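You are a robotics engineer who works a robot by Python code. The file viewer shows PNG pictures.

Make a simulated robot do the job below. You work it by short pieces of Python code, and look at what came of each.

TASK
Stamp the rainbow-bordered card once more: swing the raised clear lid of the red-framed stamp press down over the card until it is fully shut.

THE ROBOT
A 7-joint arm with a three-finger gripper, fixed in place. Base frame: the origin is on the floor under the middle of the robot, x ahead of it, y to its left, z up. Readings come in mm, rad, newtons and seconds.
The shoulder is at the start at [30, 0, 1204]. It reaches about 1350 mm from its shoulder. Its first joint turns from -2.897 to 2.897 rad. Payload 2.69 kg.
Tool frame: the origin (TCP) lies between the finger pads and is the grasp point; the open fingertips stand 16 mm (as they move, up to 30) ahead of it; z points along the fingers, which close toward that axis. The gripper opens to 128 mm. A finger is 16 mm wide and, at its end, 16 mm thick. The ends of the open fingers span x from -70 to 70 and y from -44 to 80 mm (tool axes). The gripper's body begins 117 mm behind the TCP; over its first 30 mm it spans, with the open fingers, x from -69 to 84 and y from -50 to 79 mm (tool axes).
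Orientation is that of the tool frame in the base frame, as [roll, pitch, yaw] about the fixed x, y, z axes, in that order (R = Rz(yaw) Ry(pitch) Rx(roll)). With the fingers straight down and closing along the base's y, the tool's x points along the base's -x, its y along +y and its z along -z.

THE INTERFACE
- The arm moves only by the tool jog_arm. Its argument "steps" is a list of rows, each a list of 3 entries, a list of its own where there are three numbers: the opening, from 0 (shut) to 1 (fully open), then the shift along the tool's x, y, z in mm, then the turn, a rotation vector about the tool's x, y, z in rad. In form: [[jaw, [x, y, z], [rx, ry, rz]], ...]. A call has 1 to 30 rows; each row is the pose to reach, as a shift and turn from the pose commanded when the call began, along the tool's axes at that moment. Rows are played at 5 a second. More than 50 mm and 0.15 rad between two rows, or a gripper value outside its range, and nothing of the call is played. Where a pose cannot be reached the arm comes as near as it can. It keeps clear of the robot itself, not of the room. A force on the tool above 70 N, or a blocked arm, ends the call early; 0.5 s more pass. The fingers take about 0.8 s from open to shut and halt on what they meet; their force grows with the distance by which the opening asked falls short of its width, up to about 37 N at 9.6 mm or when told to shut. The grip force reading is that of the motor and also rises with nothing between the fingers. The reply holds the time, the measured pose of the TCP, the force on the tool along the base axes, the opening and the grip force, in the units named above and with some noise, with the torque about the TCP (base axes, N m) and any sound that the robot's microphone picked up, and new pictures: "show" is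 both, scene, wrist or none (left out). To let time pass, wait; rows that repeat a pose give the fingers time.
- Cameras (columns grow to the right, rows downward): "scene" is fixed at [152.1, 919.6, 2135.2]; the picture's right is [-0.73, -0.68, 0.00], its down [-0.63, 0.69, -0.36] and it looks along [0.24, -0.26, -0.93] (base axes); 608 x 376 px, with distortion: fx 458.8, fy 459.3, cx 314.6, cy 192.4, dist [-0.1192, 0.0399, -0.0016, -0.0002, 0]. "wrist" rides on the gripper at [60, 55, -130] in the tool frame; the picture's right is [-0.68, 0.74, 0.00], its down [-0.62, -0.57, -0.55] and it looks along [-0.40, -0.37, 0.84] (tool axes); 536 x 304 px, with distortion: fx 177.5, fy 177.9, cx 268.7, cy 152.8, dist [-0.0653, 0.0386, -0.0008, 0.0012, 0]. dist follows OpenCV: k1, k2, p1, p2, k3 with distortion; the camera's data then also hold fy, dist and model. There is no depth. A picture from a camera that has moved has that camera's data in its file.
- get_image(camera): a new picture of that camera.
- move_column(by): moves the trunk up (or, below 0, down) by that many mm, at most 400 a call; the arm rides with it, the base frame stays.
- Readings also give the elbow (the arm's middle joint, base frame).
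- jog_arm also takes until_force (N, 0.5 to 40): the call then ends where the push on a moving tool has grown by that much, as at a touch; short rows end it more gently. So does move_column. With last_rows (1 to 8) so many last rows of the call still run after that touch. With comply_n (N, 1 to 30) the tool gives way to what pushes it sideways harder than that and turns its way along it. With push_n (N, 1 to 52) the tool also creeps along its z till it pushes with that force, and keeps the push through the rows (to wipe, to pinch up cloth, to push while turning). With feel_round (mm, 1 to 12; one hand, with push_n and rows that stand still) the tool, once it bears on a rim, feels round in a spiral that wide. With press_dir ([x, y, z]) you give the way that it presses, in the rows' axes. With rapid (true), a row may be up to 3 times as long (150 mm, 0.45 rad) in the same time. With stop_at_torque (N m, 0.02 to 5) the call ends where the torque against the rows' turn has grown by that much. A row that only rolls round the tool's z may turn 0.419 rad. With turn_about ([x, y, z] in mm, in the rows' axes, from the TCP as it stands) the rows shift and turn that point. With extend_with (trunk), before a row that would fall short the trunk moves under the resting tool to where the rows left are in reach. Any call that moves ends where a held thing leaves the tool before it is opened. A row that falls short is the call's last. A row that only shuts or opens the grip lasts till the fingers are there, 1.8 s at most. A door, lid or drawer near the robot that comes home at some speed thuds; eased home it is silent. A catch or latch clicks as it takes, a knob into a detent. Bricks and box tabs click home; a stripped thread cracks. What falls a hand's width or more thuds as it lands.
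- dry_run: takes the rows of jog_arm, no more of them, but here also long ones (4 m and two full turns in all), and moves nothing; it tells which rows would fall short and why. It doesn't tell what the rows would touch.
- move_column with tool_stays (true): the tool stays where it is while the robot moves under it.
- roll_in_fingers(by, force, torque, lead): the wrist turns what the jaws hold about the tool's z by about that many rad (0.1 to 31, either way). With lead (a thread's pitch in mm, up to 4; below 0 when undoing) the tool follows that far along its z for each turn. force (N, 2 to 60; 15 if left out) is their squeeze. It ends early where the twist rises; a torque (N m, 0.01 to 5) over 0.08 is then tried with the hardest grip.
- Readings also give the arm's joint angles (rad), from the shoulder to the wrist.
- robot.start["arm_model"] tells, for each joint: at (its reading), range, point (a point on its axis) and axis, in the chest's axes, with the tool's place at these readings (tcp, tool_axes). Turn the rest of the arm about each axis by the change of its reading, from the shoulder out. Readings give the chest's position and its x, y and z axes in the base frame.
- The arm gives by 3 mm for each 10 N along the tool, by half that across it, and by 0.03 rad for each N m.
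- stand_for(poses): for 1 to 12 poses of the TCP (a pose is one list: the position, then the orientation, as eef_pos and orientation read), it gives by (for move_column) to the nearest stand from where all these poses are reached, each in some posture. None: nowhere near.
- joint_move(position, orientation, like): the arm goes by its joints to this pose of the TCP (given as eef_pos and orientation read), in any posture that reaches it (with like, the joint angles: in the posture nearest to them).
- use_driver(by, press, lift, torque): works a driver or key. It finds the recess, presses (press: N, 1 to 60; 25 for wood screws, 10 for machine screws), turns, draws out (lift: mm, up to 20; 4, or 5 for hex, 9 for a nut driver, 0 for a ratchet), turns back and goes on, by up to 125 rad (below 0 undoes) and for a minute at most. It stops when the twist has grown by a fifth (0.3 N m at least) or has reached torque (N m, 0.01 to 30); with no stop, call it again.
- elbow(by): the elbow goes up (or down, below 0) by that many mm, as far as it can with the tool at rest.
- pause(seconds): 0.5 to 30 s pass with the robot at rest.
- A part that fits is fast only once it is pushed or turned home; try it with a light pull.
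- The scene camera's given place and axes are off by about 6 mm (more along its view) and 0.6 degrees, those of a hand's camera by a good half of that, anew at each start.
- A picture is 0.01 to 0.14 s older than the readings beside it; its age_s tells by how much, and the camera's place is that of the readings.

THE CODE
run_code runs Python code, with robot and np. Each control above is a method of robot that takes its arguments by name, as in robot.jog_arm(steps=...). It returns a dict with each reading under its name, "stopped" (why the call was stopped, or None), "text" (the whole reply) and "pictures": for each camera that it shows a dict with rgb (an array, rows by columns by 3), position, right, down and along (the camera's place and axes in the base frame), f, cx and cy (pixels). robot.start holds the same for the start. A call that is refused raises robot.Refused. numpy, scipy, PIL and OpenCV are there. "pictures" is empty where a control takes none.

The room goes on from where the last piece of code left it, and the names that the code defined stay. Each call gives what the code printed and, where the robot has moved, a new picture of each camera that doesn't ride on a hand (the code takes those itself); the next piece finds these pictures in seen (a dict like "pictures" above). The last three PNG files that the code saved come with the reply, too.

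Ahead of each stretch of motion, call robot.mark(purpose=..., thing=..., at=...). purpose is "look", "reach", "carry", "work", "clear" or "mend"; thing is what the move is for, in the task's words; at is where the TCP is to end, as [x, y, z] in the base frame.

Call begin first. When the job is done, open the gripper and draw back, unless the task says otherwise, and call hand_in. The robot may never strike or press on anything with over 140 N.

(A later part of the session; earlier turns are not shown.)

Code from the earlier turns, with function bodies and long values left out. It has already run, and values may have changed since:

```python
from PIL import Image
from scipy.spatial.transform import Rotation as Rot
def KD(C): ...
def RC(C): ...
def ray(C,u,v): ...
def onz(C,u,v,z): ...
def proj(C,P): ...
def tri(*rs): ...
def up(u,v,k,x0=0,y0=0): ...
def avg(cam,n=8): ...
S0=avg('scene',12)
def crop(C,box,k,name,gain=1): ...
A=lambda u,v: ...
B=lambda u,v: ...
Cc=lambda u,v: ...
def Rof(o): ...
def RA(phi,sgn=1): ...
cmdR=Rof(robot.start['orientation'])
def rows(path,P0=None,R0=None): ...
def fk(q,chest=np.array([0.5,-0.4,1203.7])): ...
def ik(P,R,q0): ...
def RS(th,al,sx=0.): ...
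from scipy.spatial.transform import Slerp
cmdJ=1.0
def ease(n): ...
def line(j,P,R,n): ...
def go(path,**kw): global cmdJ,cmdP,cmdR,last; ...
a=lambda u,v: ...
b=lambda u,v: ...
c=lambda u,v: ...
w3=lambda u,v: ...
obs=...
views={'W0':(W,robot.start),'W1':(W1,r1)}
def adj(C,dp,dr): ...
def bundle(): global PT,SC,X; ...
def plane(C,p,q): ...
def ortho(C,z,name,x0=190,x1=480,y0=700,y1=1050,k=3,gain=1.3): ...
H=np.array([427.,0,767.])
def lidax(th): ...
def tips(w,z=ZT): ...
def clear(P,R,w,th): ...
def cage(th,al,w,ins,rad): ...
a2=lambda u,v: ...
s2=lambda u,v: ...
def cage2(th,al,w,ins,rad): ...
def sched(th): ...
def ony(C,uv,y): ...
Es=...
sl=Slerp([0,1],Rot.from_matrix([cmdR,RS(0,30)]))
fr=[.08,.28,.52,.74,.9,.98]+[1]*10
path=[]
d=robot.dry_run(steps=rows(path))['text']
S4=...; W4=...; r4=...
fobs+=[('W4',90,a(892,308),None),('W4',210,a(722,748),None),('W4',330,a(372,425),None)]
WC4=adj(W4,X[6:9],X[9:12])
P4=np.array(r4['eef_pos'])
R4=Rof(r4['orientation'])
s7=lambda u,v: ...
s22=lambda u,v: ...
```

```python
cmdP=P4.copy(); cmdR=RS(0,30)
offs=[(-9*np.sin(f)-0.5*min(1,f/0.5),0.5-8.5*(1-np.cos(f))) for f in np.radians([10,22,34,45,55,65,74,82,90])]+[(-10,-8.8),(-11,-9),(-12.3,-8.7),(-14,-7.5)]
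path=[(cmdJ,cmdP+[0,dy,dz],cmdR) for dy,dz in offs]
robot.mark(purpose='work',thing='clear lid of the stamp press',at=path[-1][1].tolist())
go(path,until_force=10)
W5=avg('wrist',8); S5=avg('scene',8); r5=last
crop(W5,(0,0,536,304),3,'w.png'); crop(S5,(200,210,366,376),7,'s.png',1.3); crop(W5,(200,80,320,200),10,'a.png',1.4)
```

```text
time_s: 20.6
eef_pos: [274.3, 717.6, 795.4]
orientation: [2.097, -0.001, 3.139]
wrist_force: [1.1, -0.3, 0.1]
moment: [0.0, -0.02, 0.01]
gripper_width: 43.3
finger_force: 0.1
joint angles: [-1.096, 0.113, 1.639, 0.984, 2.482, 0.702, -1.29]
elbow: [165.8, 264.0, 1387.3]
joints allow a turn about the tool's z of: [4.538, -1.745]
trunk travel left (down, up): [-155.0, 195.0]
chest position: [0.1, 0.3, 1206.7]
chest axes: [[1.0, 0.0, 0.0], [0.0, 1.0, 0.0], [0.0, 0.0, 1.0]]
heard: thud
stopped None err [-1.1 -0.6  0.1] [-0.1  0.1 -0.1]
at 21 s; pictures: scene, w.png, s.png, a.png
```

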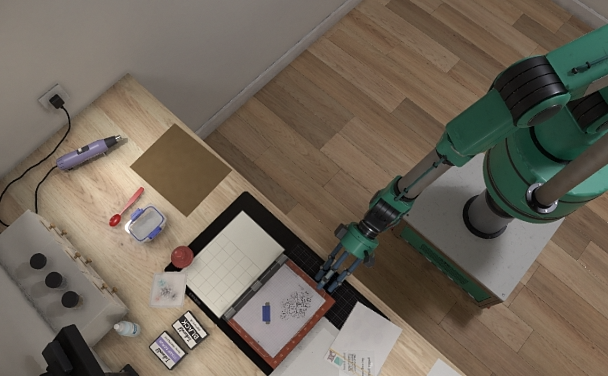

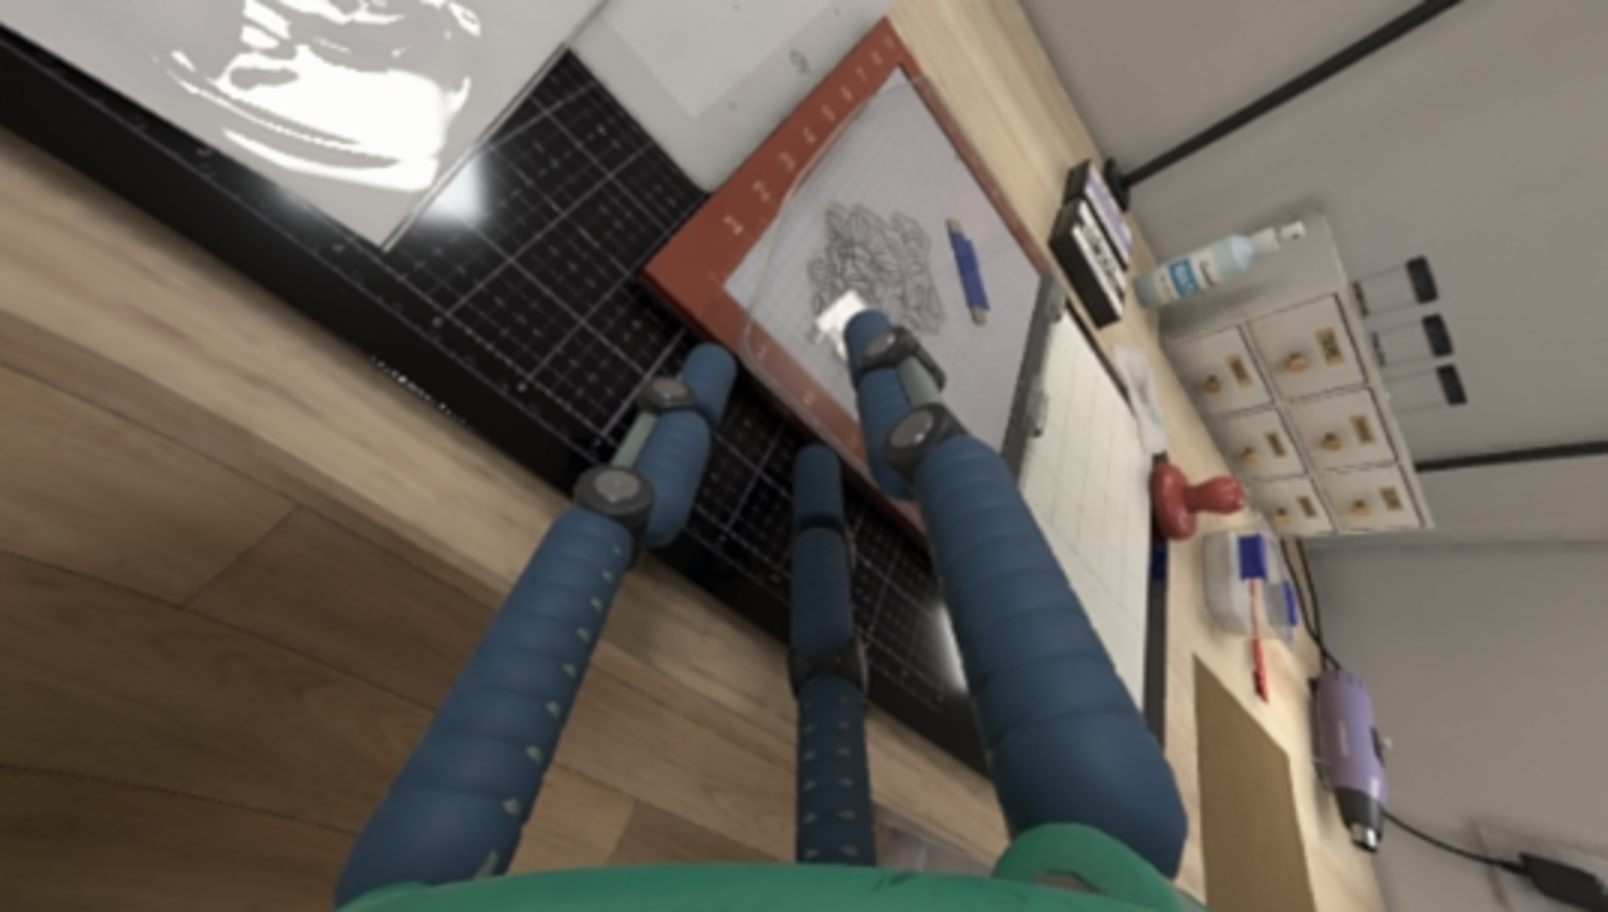

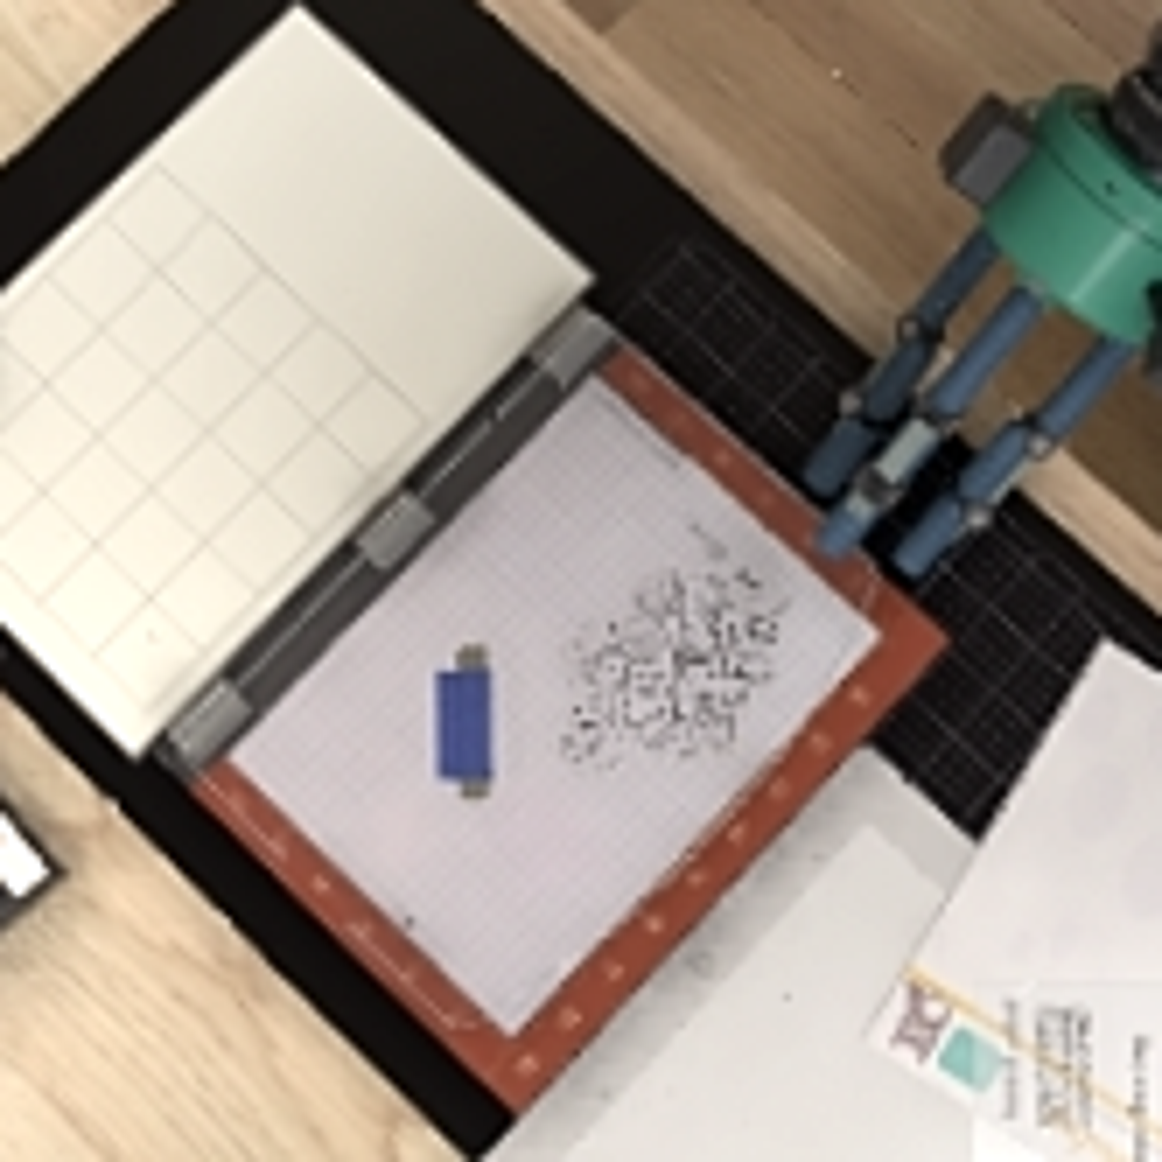

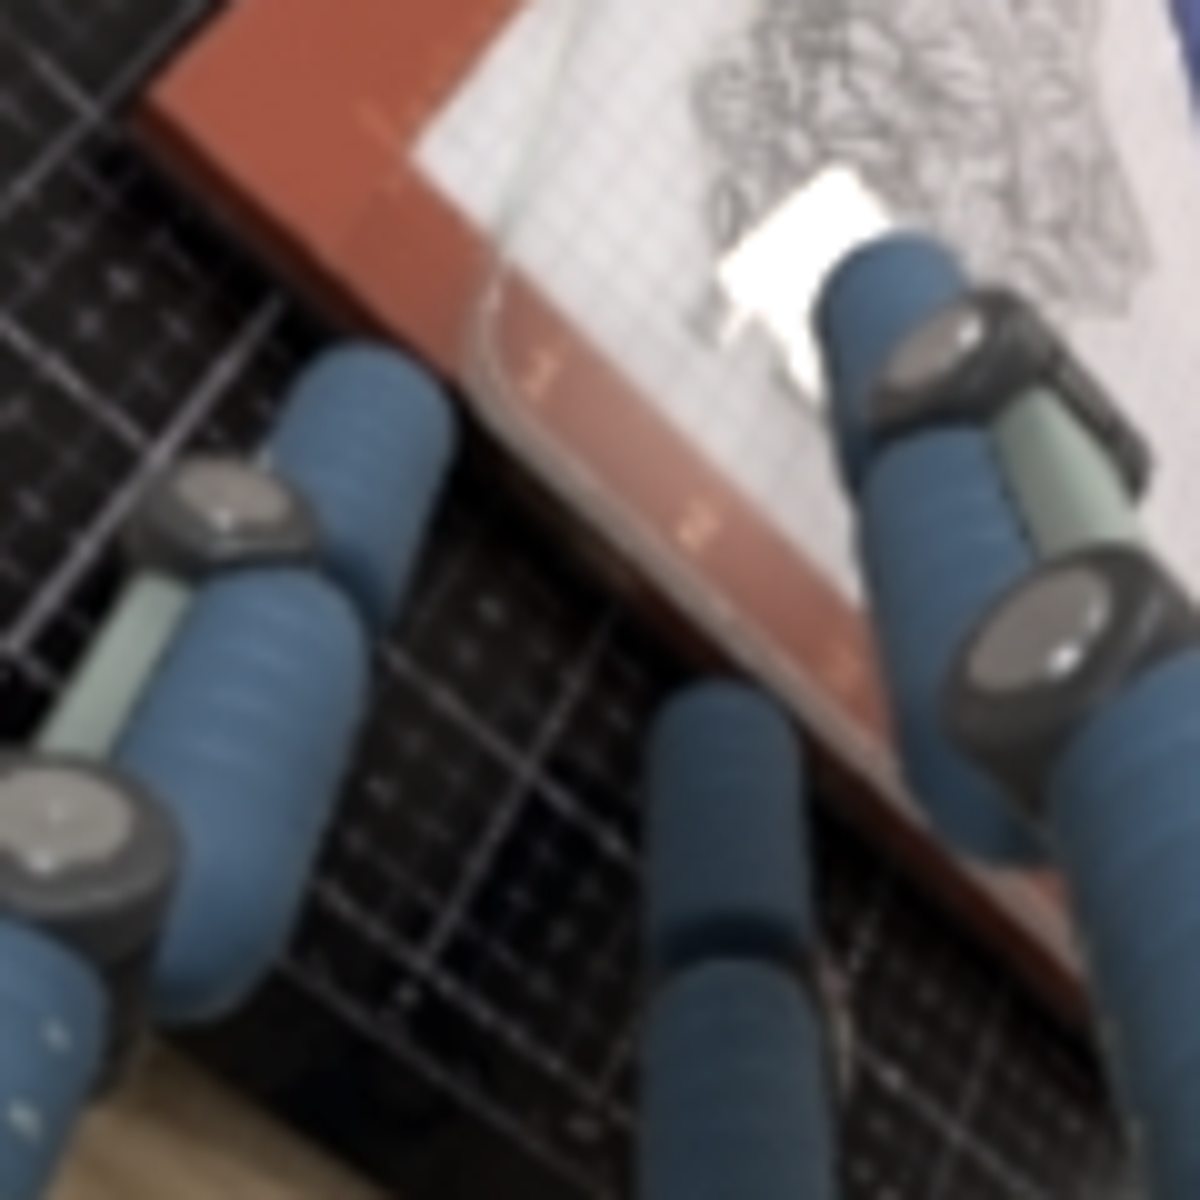

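```python
df=np.abs(S5['rgb'].astype(float)-S4['rgb'].astype(float))
Image.fromarray(np.clip(df*5,0,255).astype(np.uint8)).resize((1824,1128),Image.BICUBIC).save('d.png')
crop(S5,(0,0,608,376),3,'s.png',1.2); crop(W5,(205,0,365,160),7,'b.png',1.4)
WC5=adj(W5,X[6:9],X[9:12])
for y in (745,746,747):
  for uv in (a(560,475),a(720,630),a(870,785),a(1050,955)):
    p=ony(WC5,uv,y); q=p-H; print(y,p,np.degrees(np.arctan2(q[2],-q[0])-2/np.hypot(q[0],q[2])))
for uv in (a(148,97),a(400,335)): print(onz(WC5,*uv,PT['redF0'][2]))
```

```text
745 [267.  745.  768.3] -0.24985238669486765
745 [292.4 745.  767.9] -0.466294241005456
745 [320.5 745.  766.2] -1.5147277477123664
745 [356.3 745.  766.2] -2.261142042963074
746 [267.4 746.  767.1] -0.6955270851269137
746 [293.1 746.  766.7] -1.0003482231511394
746 [321.4 746.  764.9] -2.2097384273585727
746 [357.5 746.  765. ] -3.337016388326551
747 [267.9 747.  765.8] -1.143591518964144
747 [293.8 747.  765.4] -1.5395627278264323
747 [322.3 747.  763.7] -2.916219120116936
747 [358.8 747.  763.7] -4.449375422270866
[212.9 746.4 765.1]
[245.6 746.4 765.1]
at 21 s; pictures: d.png, s.png, b.png
```

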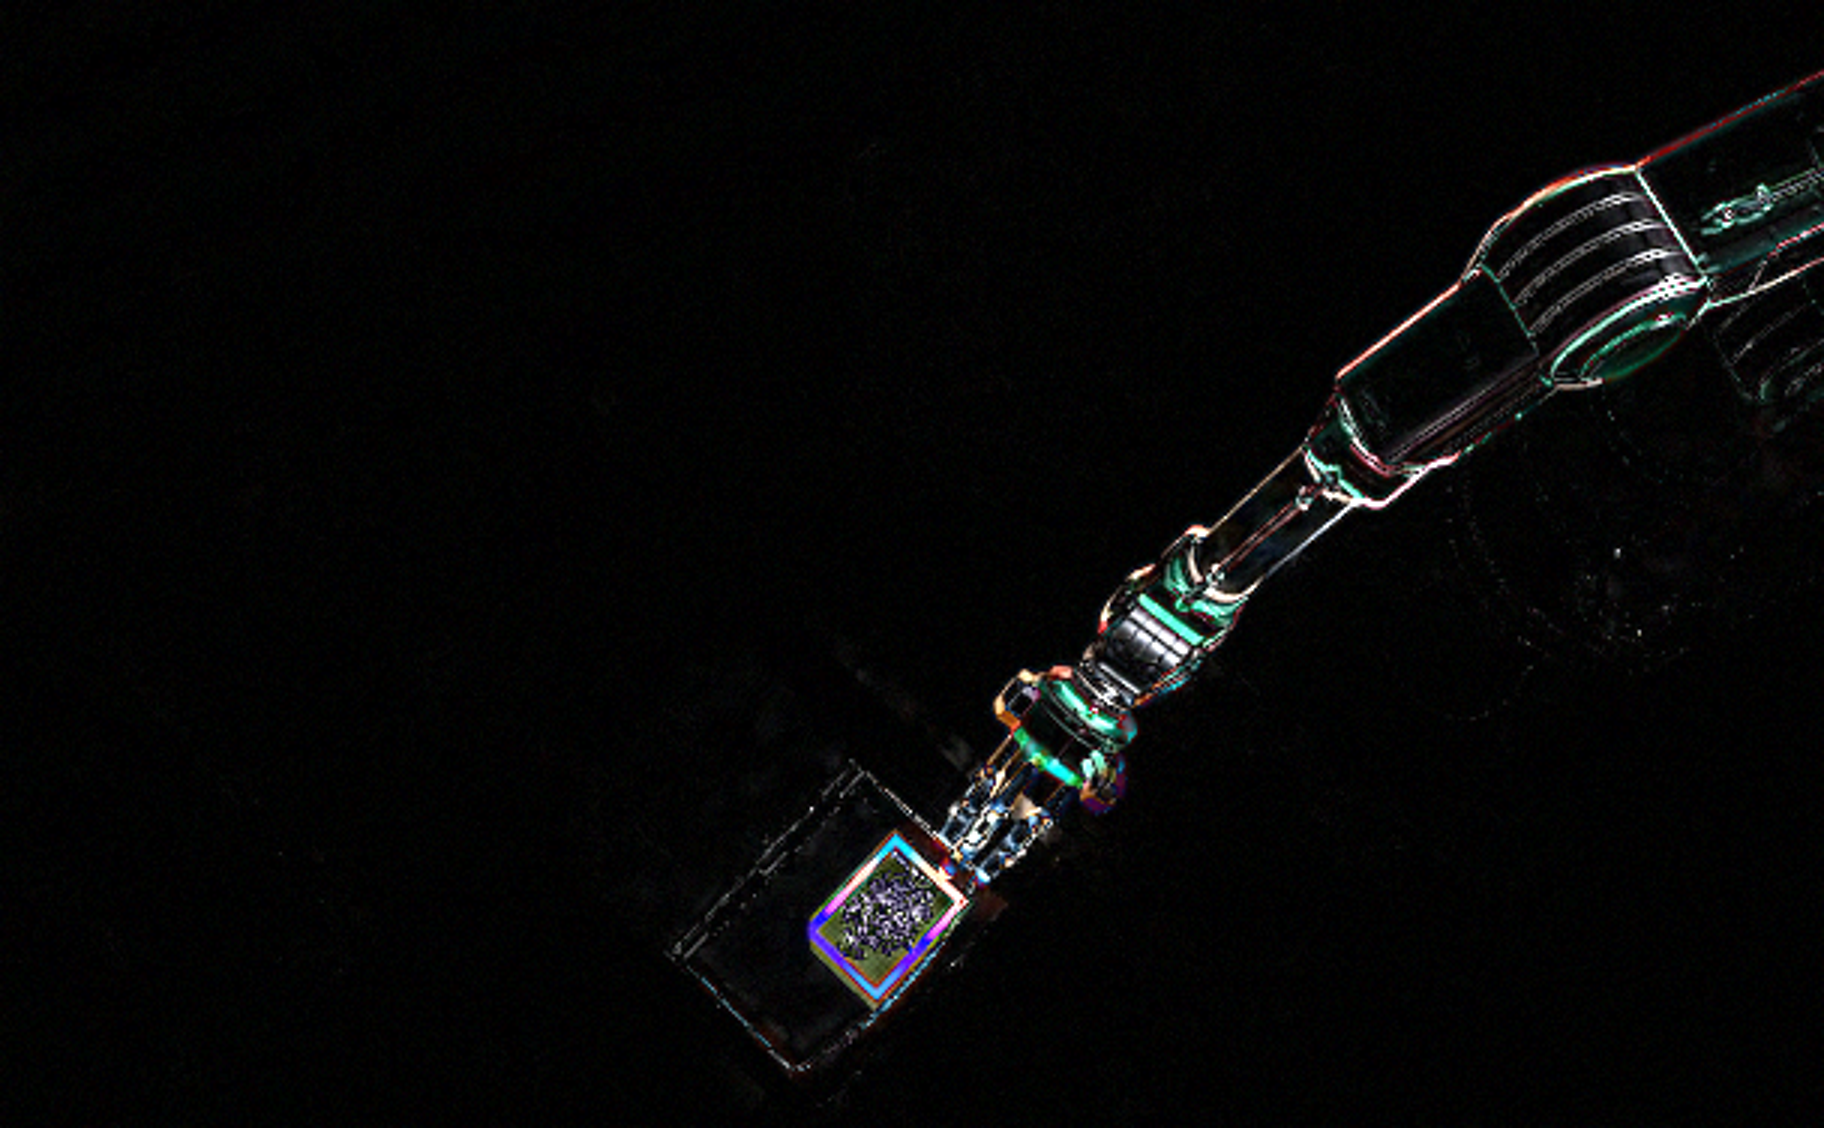

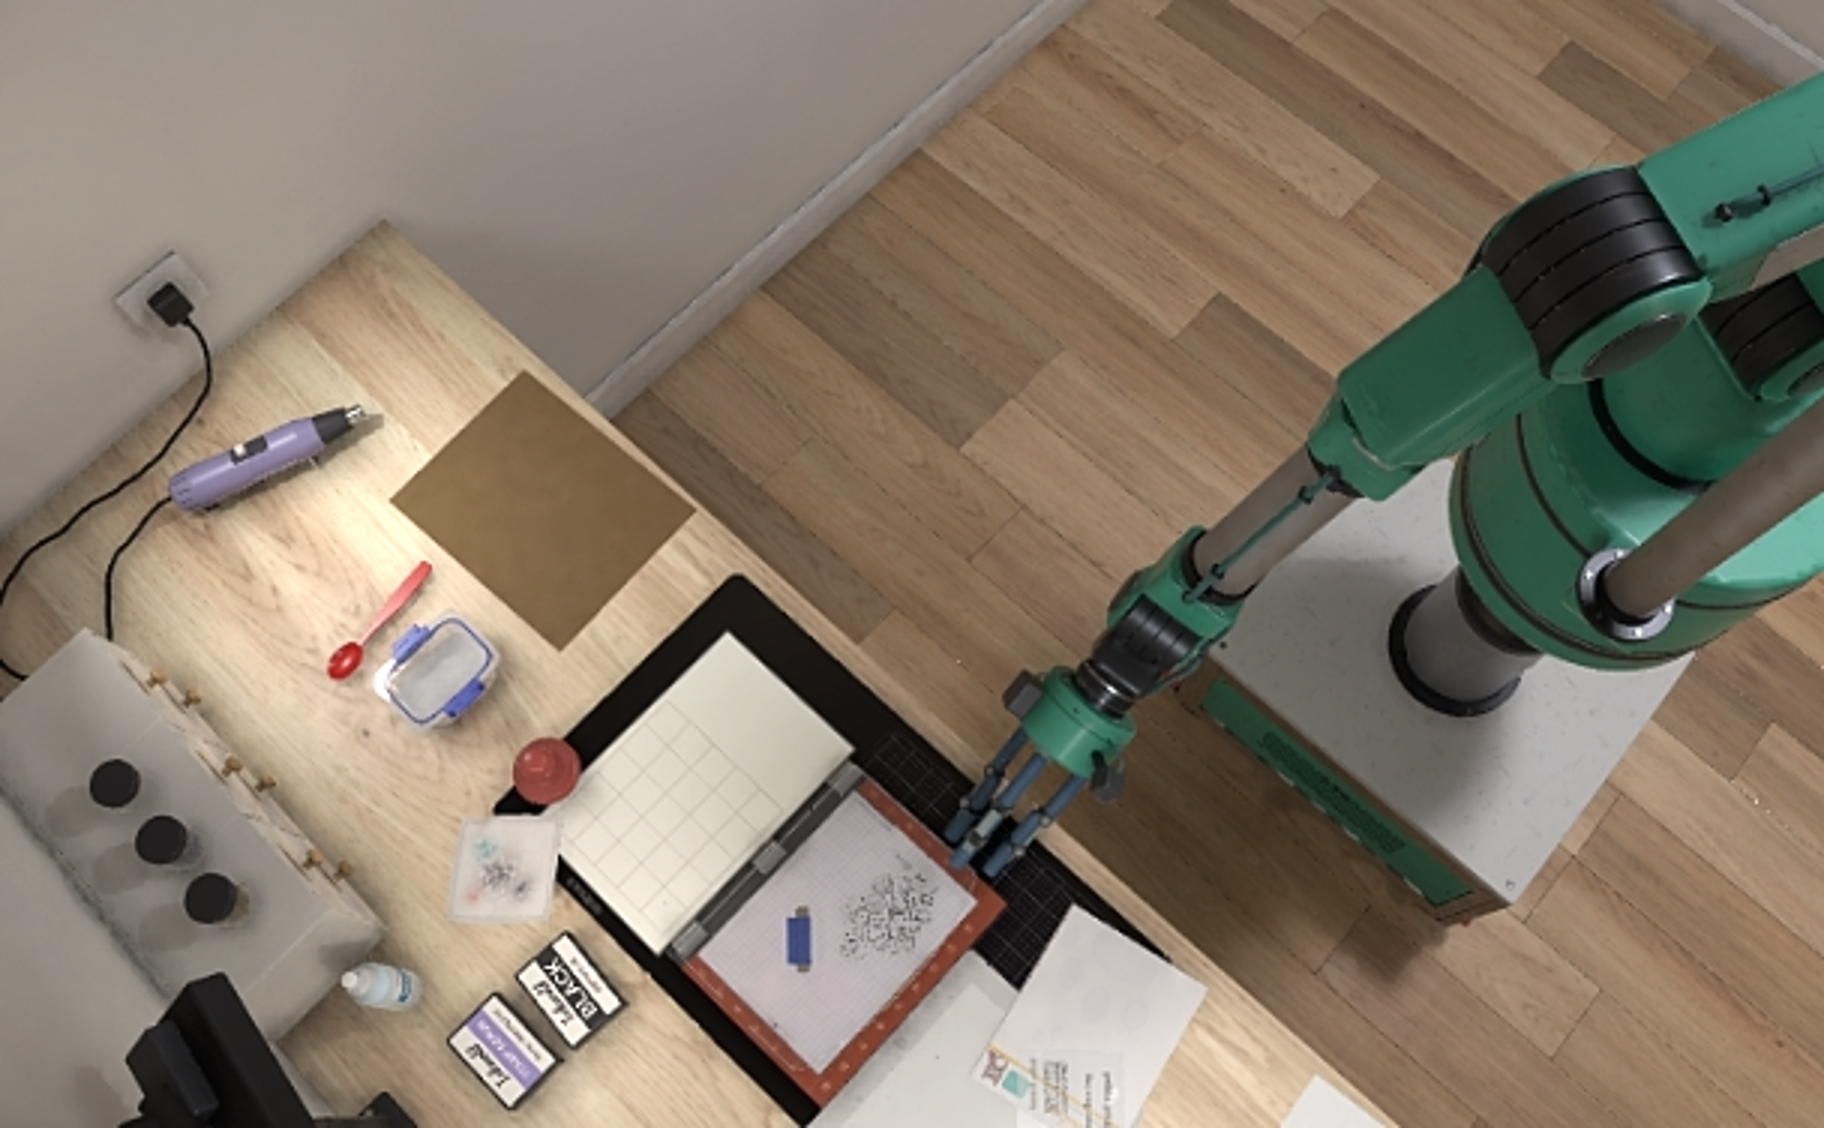

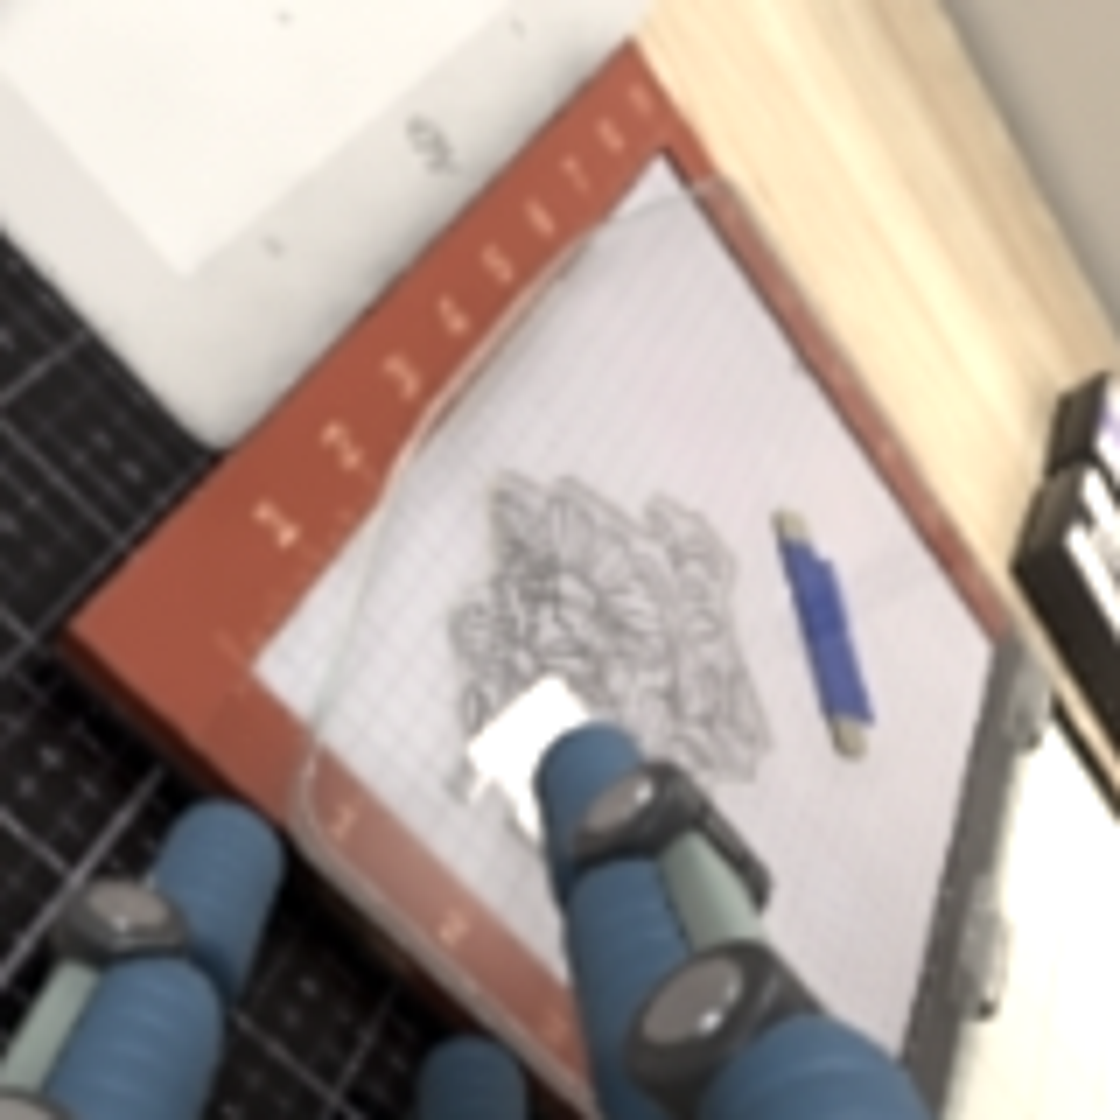

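```python
Pe=np.array([285,635,910.]); P0_=cmdP.copy(); j0=cmdJ
path=[(j0+(1-j0)*np.clip((s-0.15)/0.7,0,1),P0_+(Pe-P0_)*s,cmdR) for s in ease(10)]
d=robot.dry_run(steps=rows(path))['text']; print(d)
if d.startswith('every'):
    robot.mark(purpose='clear',thing='clear lid of the stamp press',at=Pe.tolist())
    go(path)
    W6=avg('wrist',8); S6=avg('scene',8)
    crop(W6,(0,0,536,304),3,'w.png'); crop(S6,(200,210,366,376),7,'s.png',1.3)
    df=np.abs(S6['rgb'].astype(float)-S0['rgb'].astype(float))
    Image.fromarray(np.clip(df*4,0,255).astype(np.uint8)).resize((1216,752),Image.BICUBIC).save('d.png')
```

```text
every row is in reach
time_s: 23.0
eef_pos: [284.6, 633.2, 909.7]
orientation: [2.095, 0.003, 3.14]
wrist_force: [0.0, 0.1, -0.2]
moment: [0.0, 0.0, -0.01]
gripper_width: 128.1
finger_force: 0.1
joint angles: [-0.998, -0.253, 1.599, 1.356, 2.332, 0.702, -1.21]
elbow: [144.0, 173.3, 1489.1]
joints allow a turn about the tool's z of: [4.538, -1.745]
trunk travel left (down, up): [-155.0, 195.0]
chest position: [0.1, 0.3, 1206.7]
chest axes: [[1.0, 0.0, 0.0], [0.0, 1.0, 0.0001], [0.0, -0.0001, 1.0]]
stopped None err [-0.4 -1.8 -0.3] [-0.  -0.2 -0.1]
at 23 s; pictures: scene, w.png, s.png, d.png
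```

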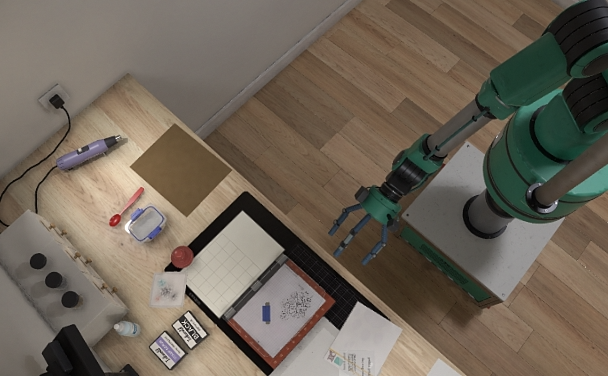

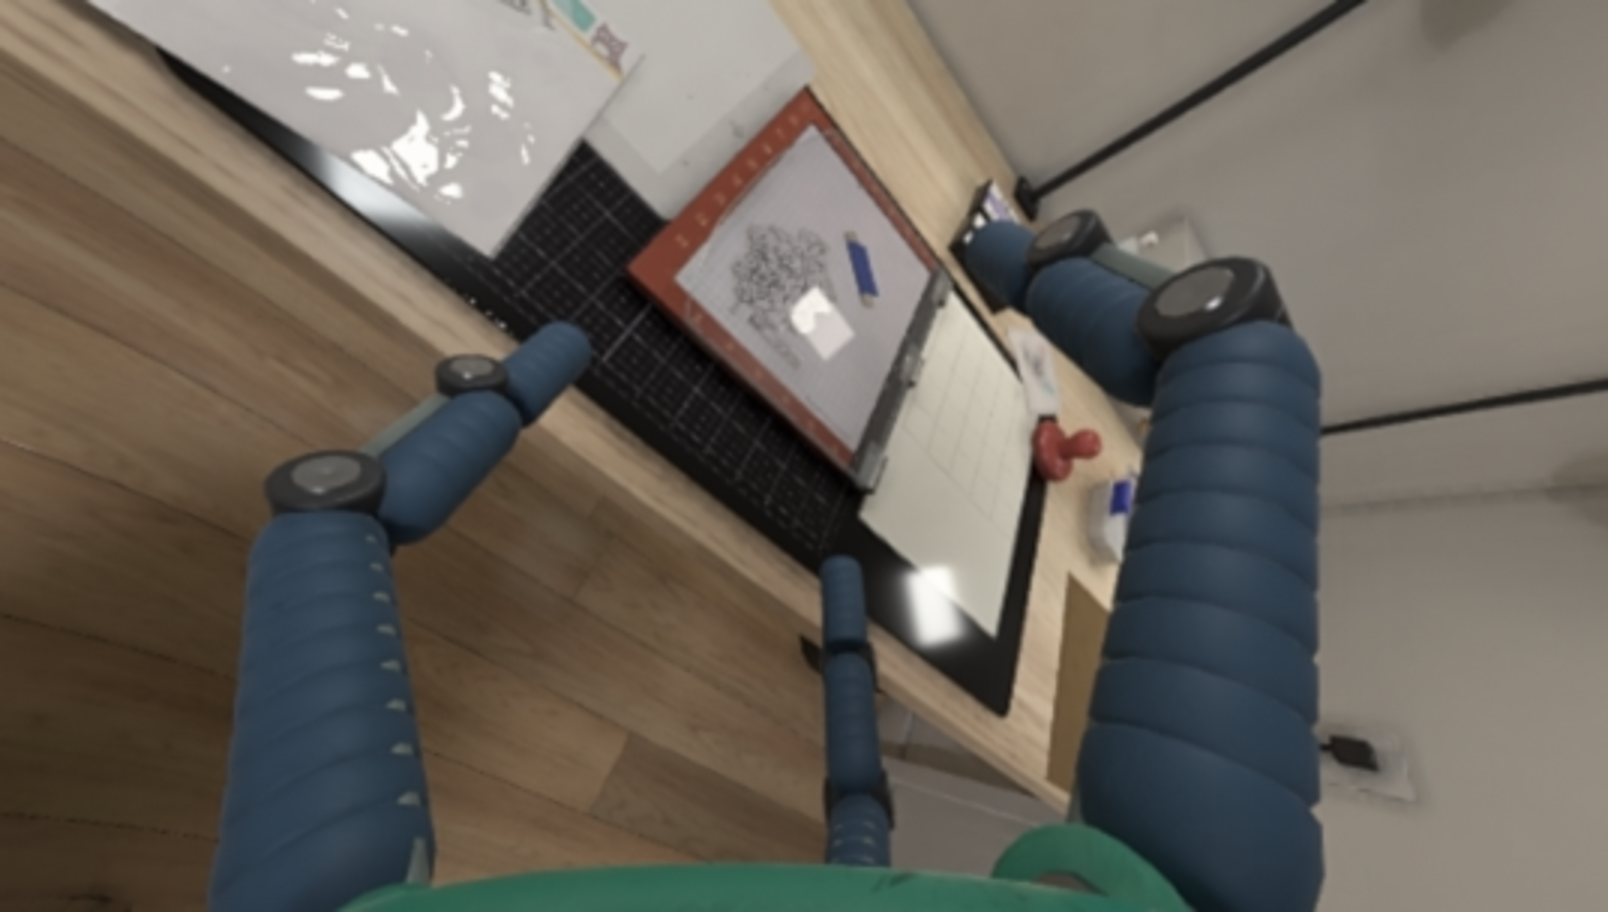

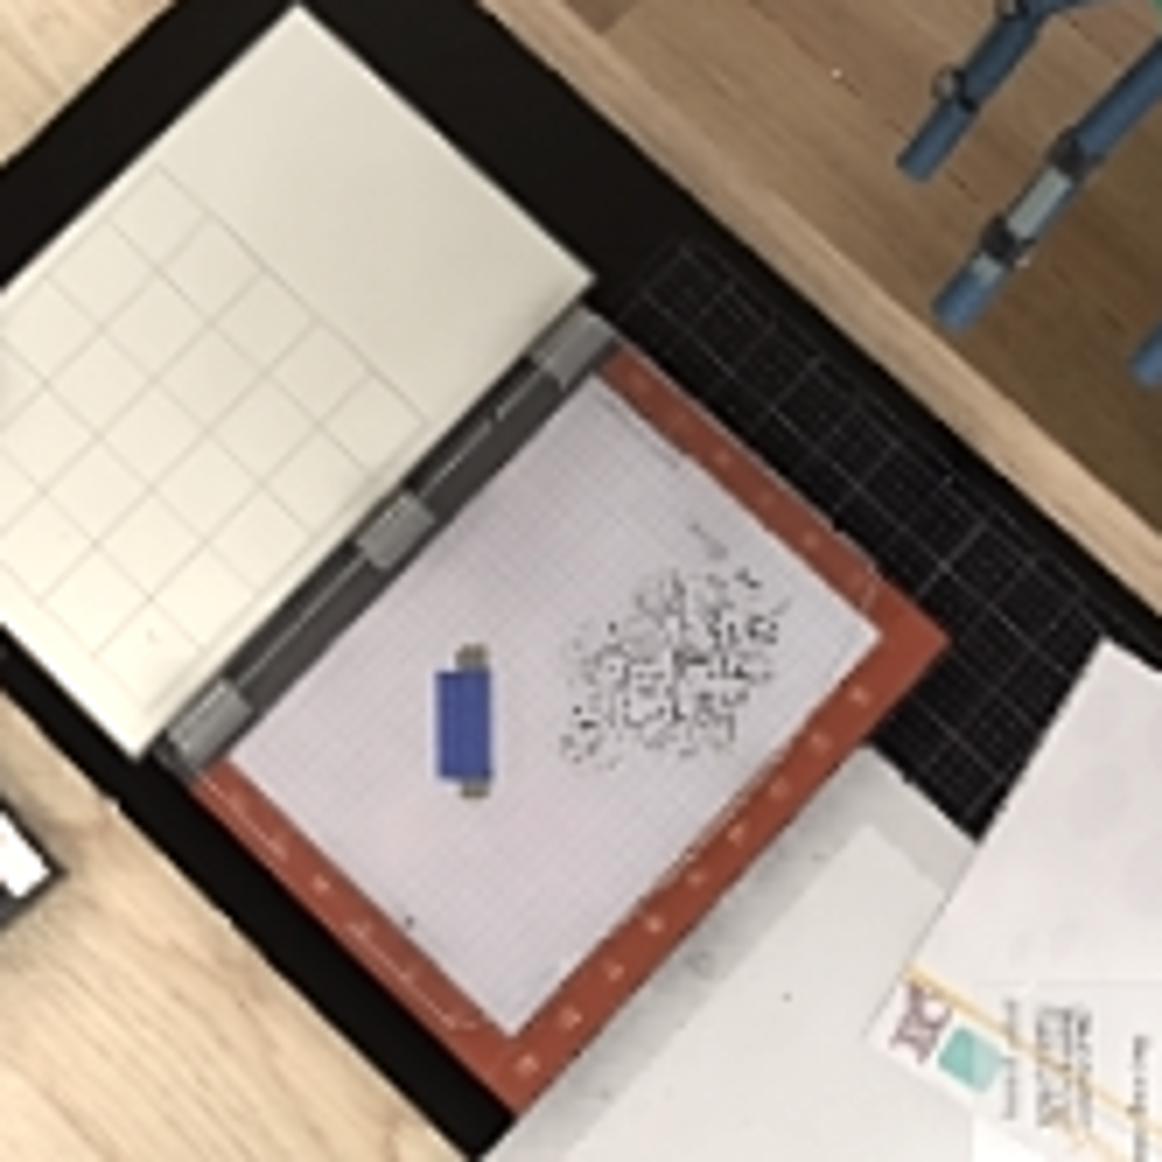

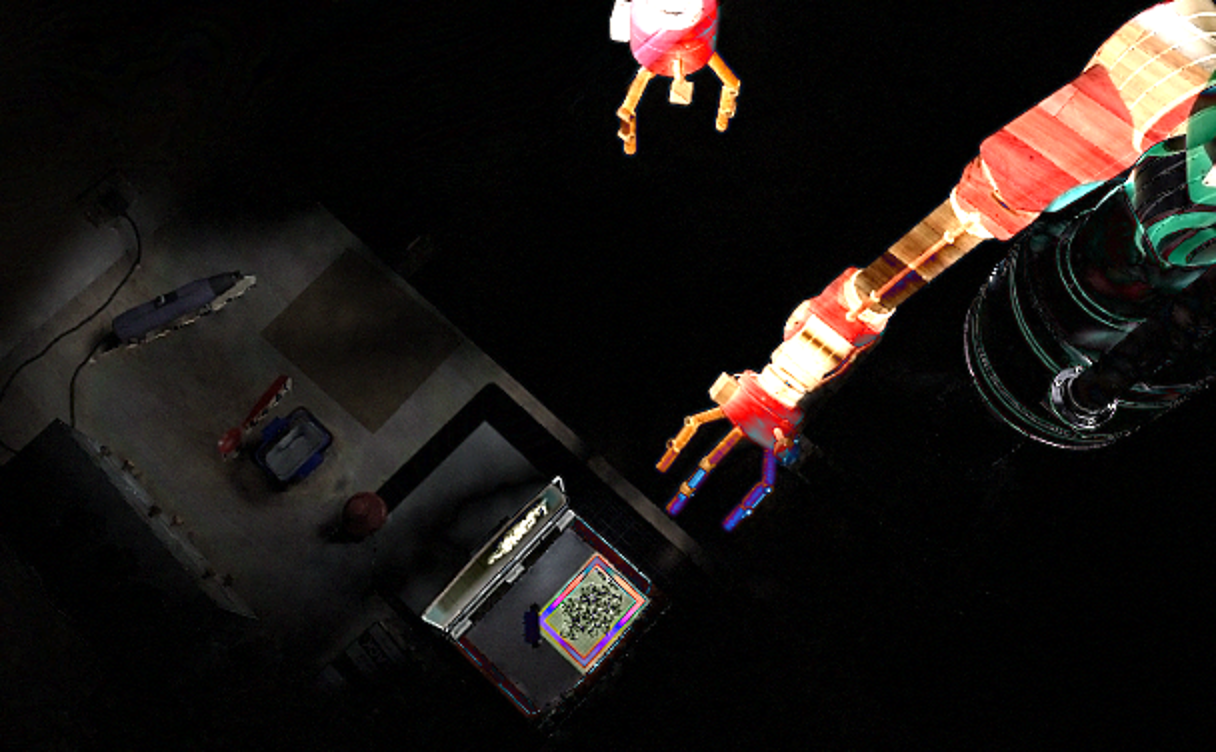

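Request:
hand_in()

```text
Handed in.
```

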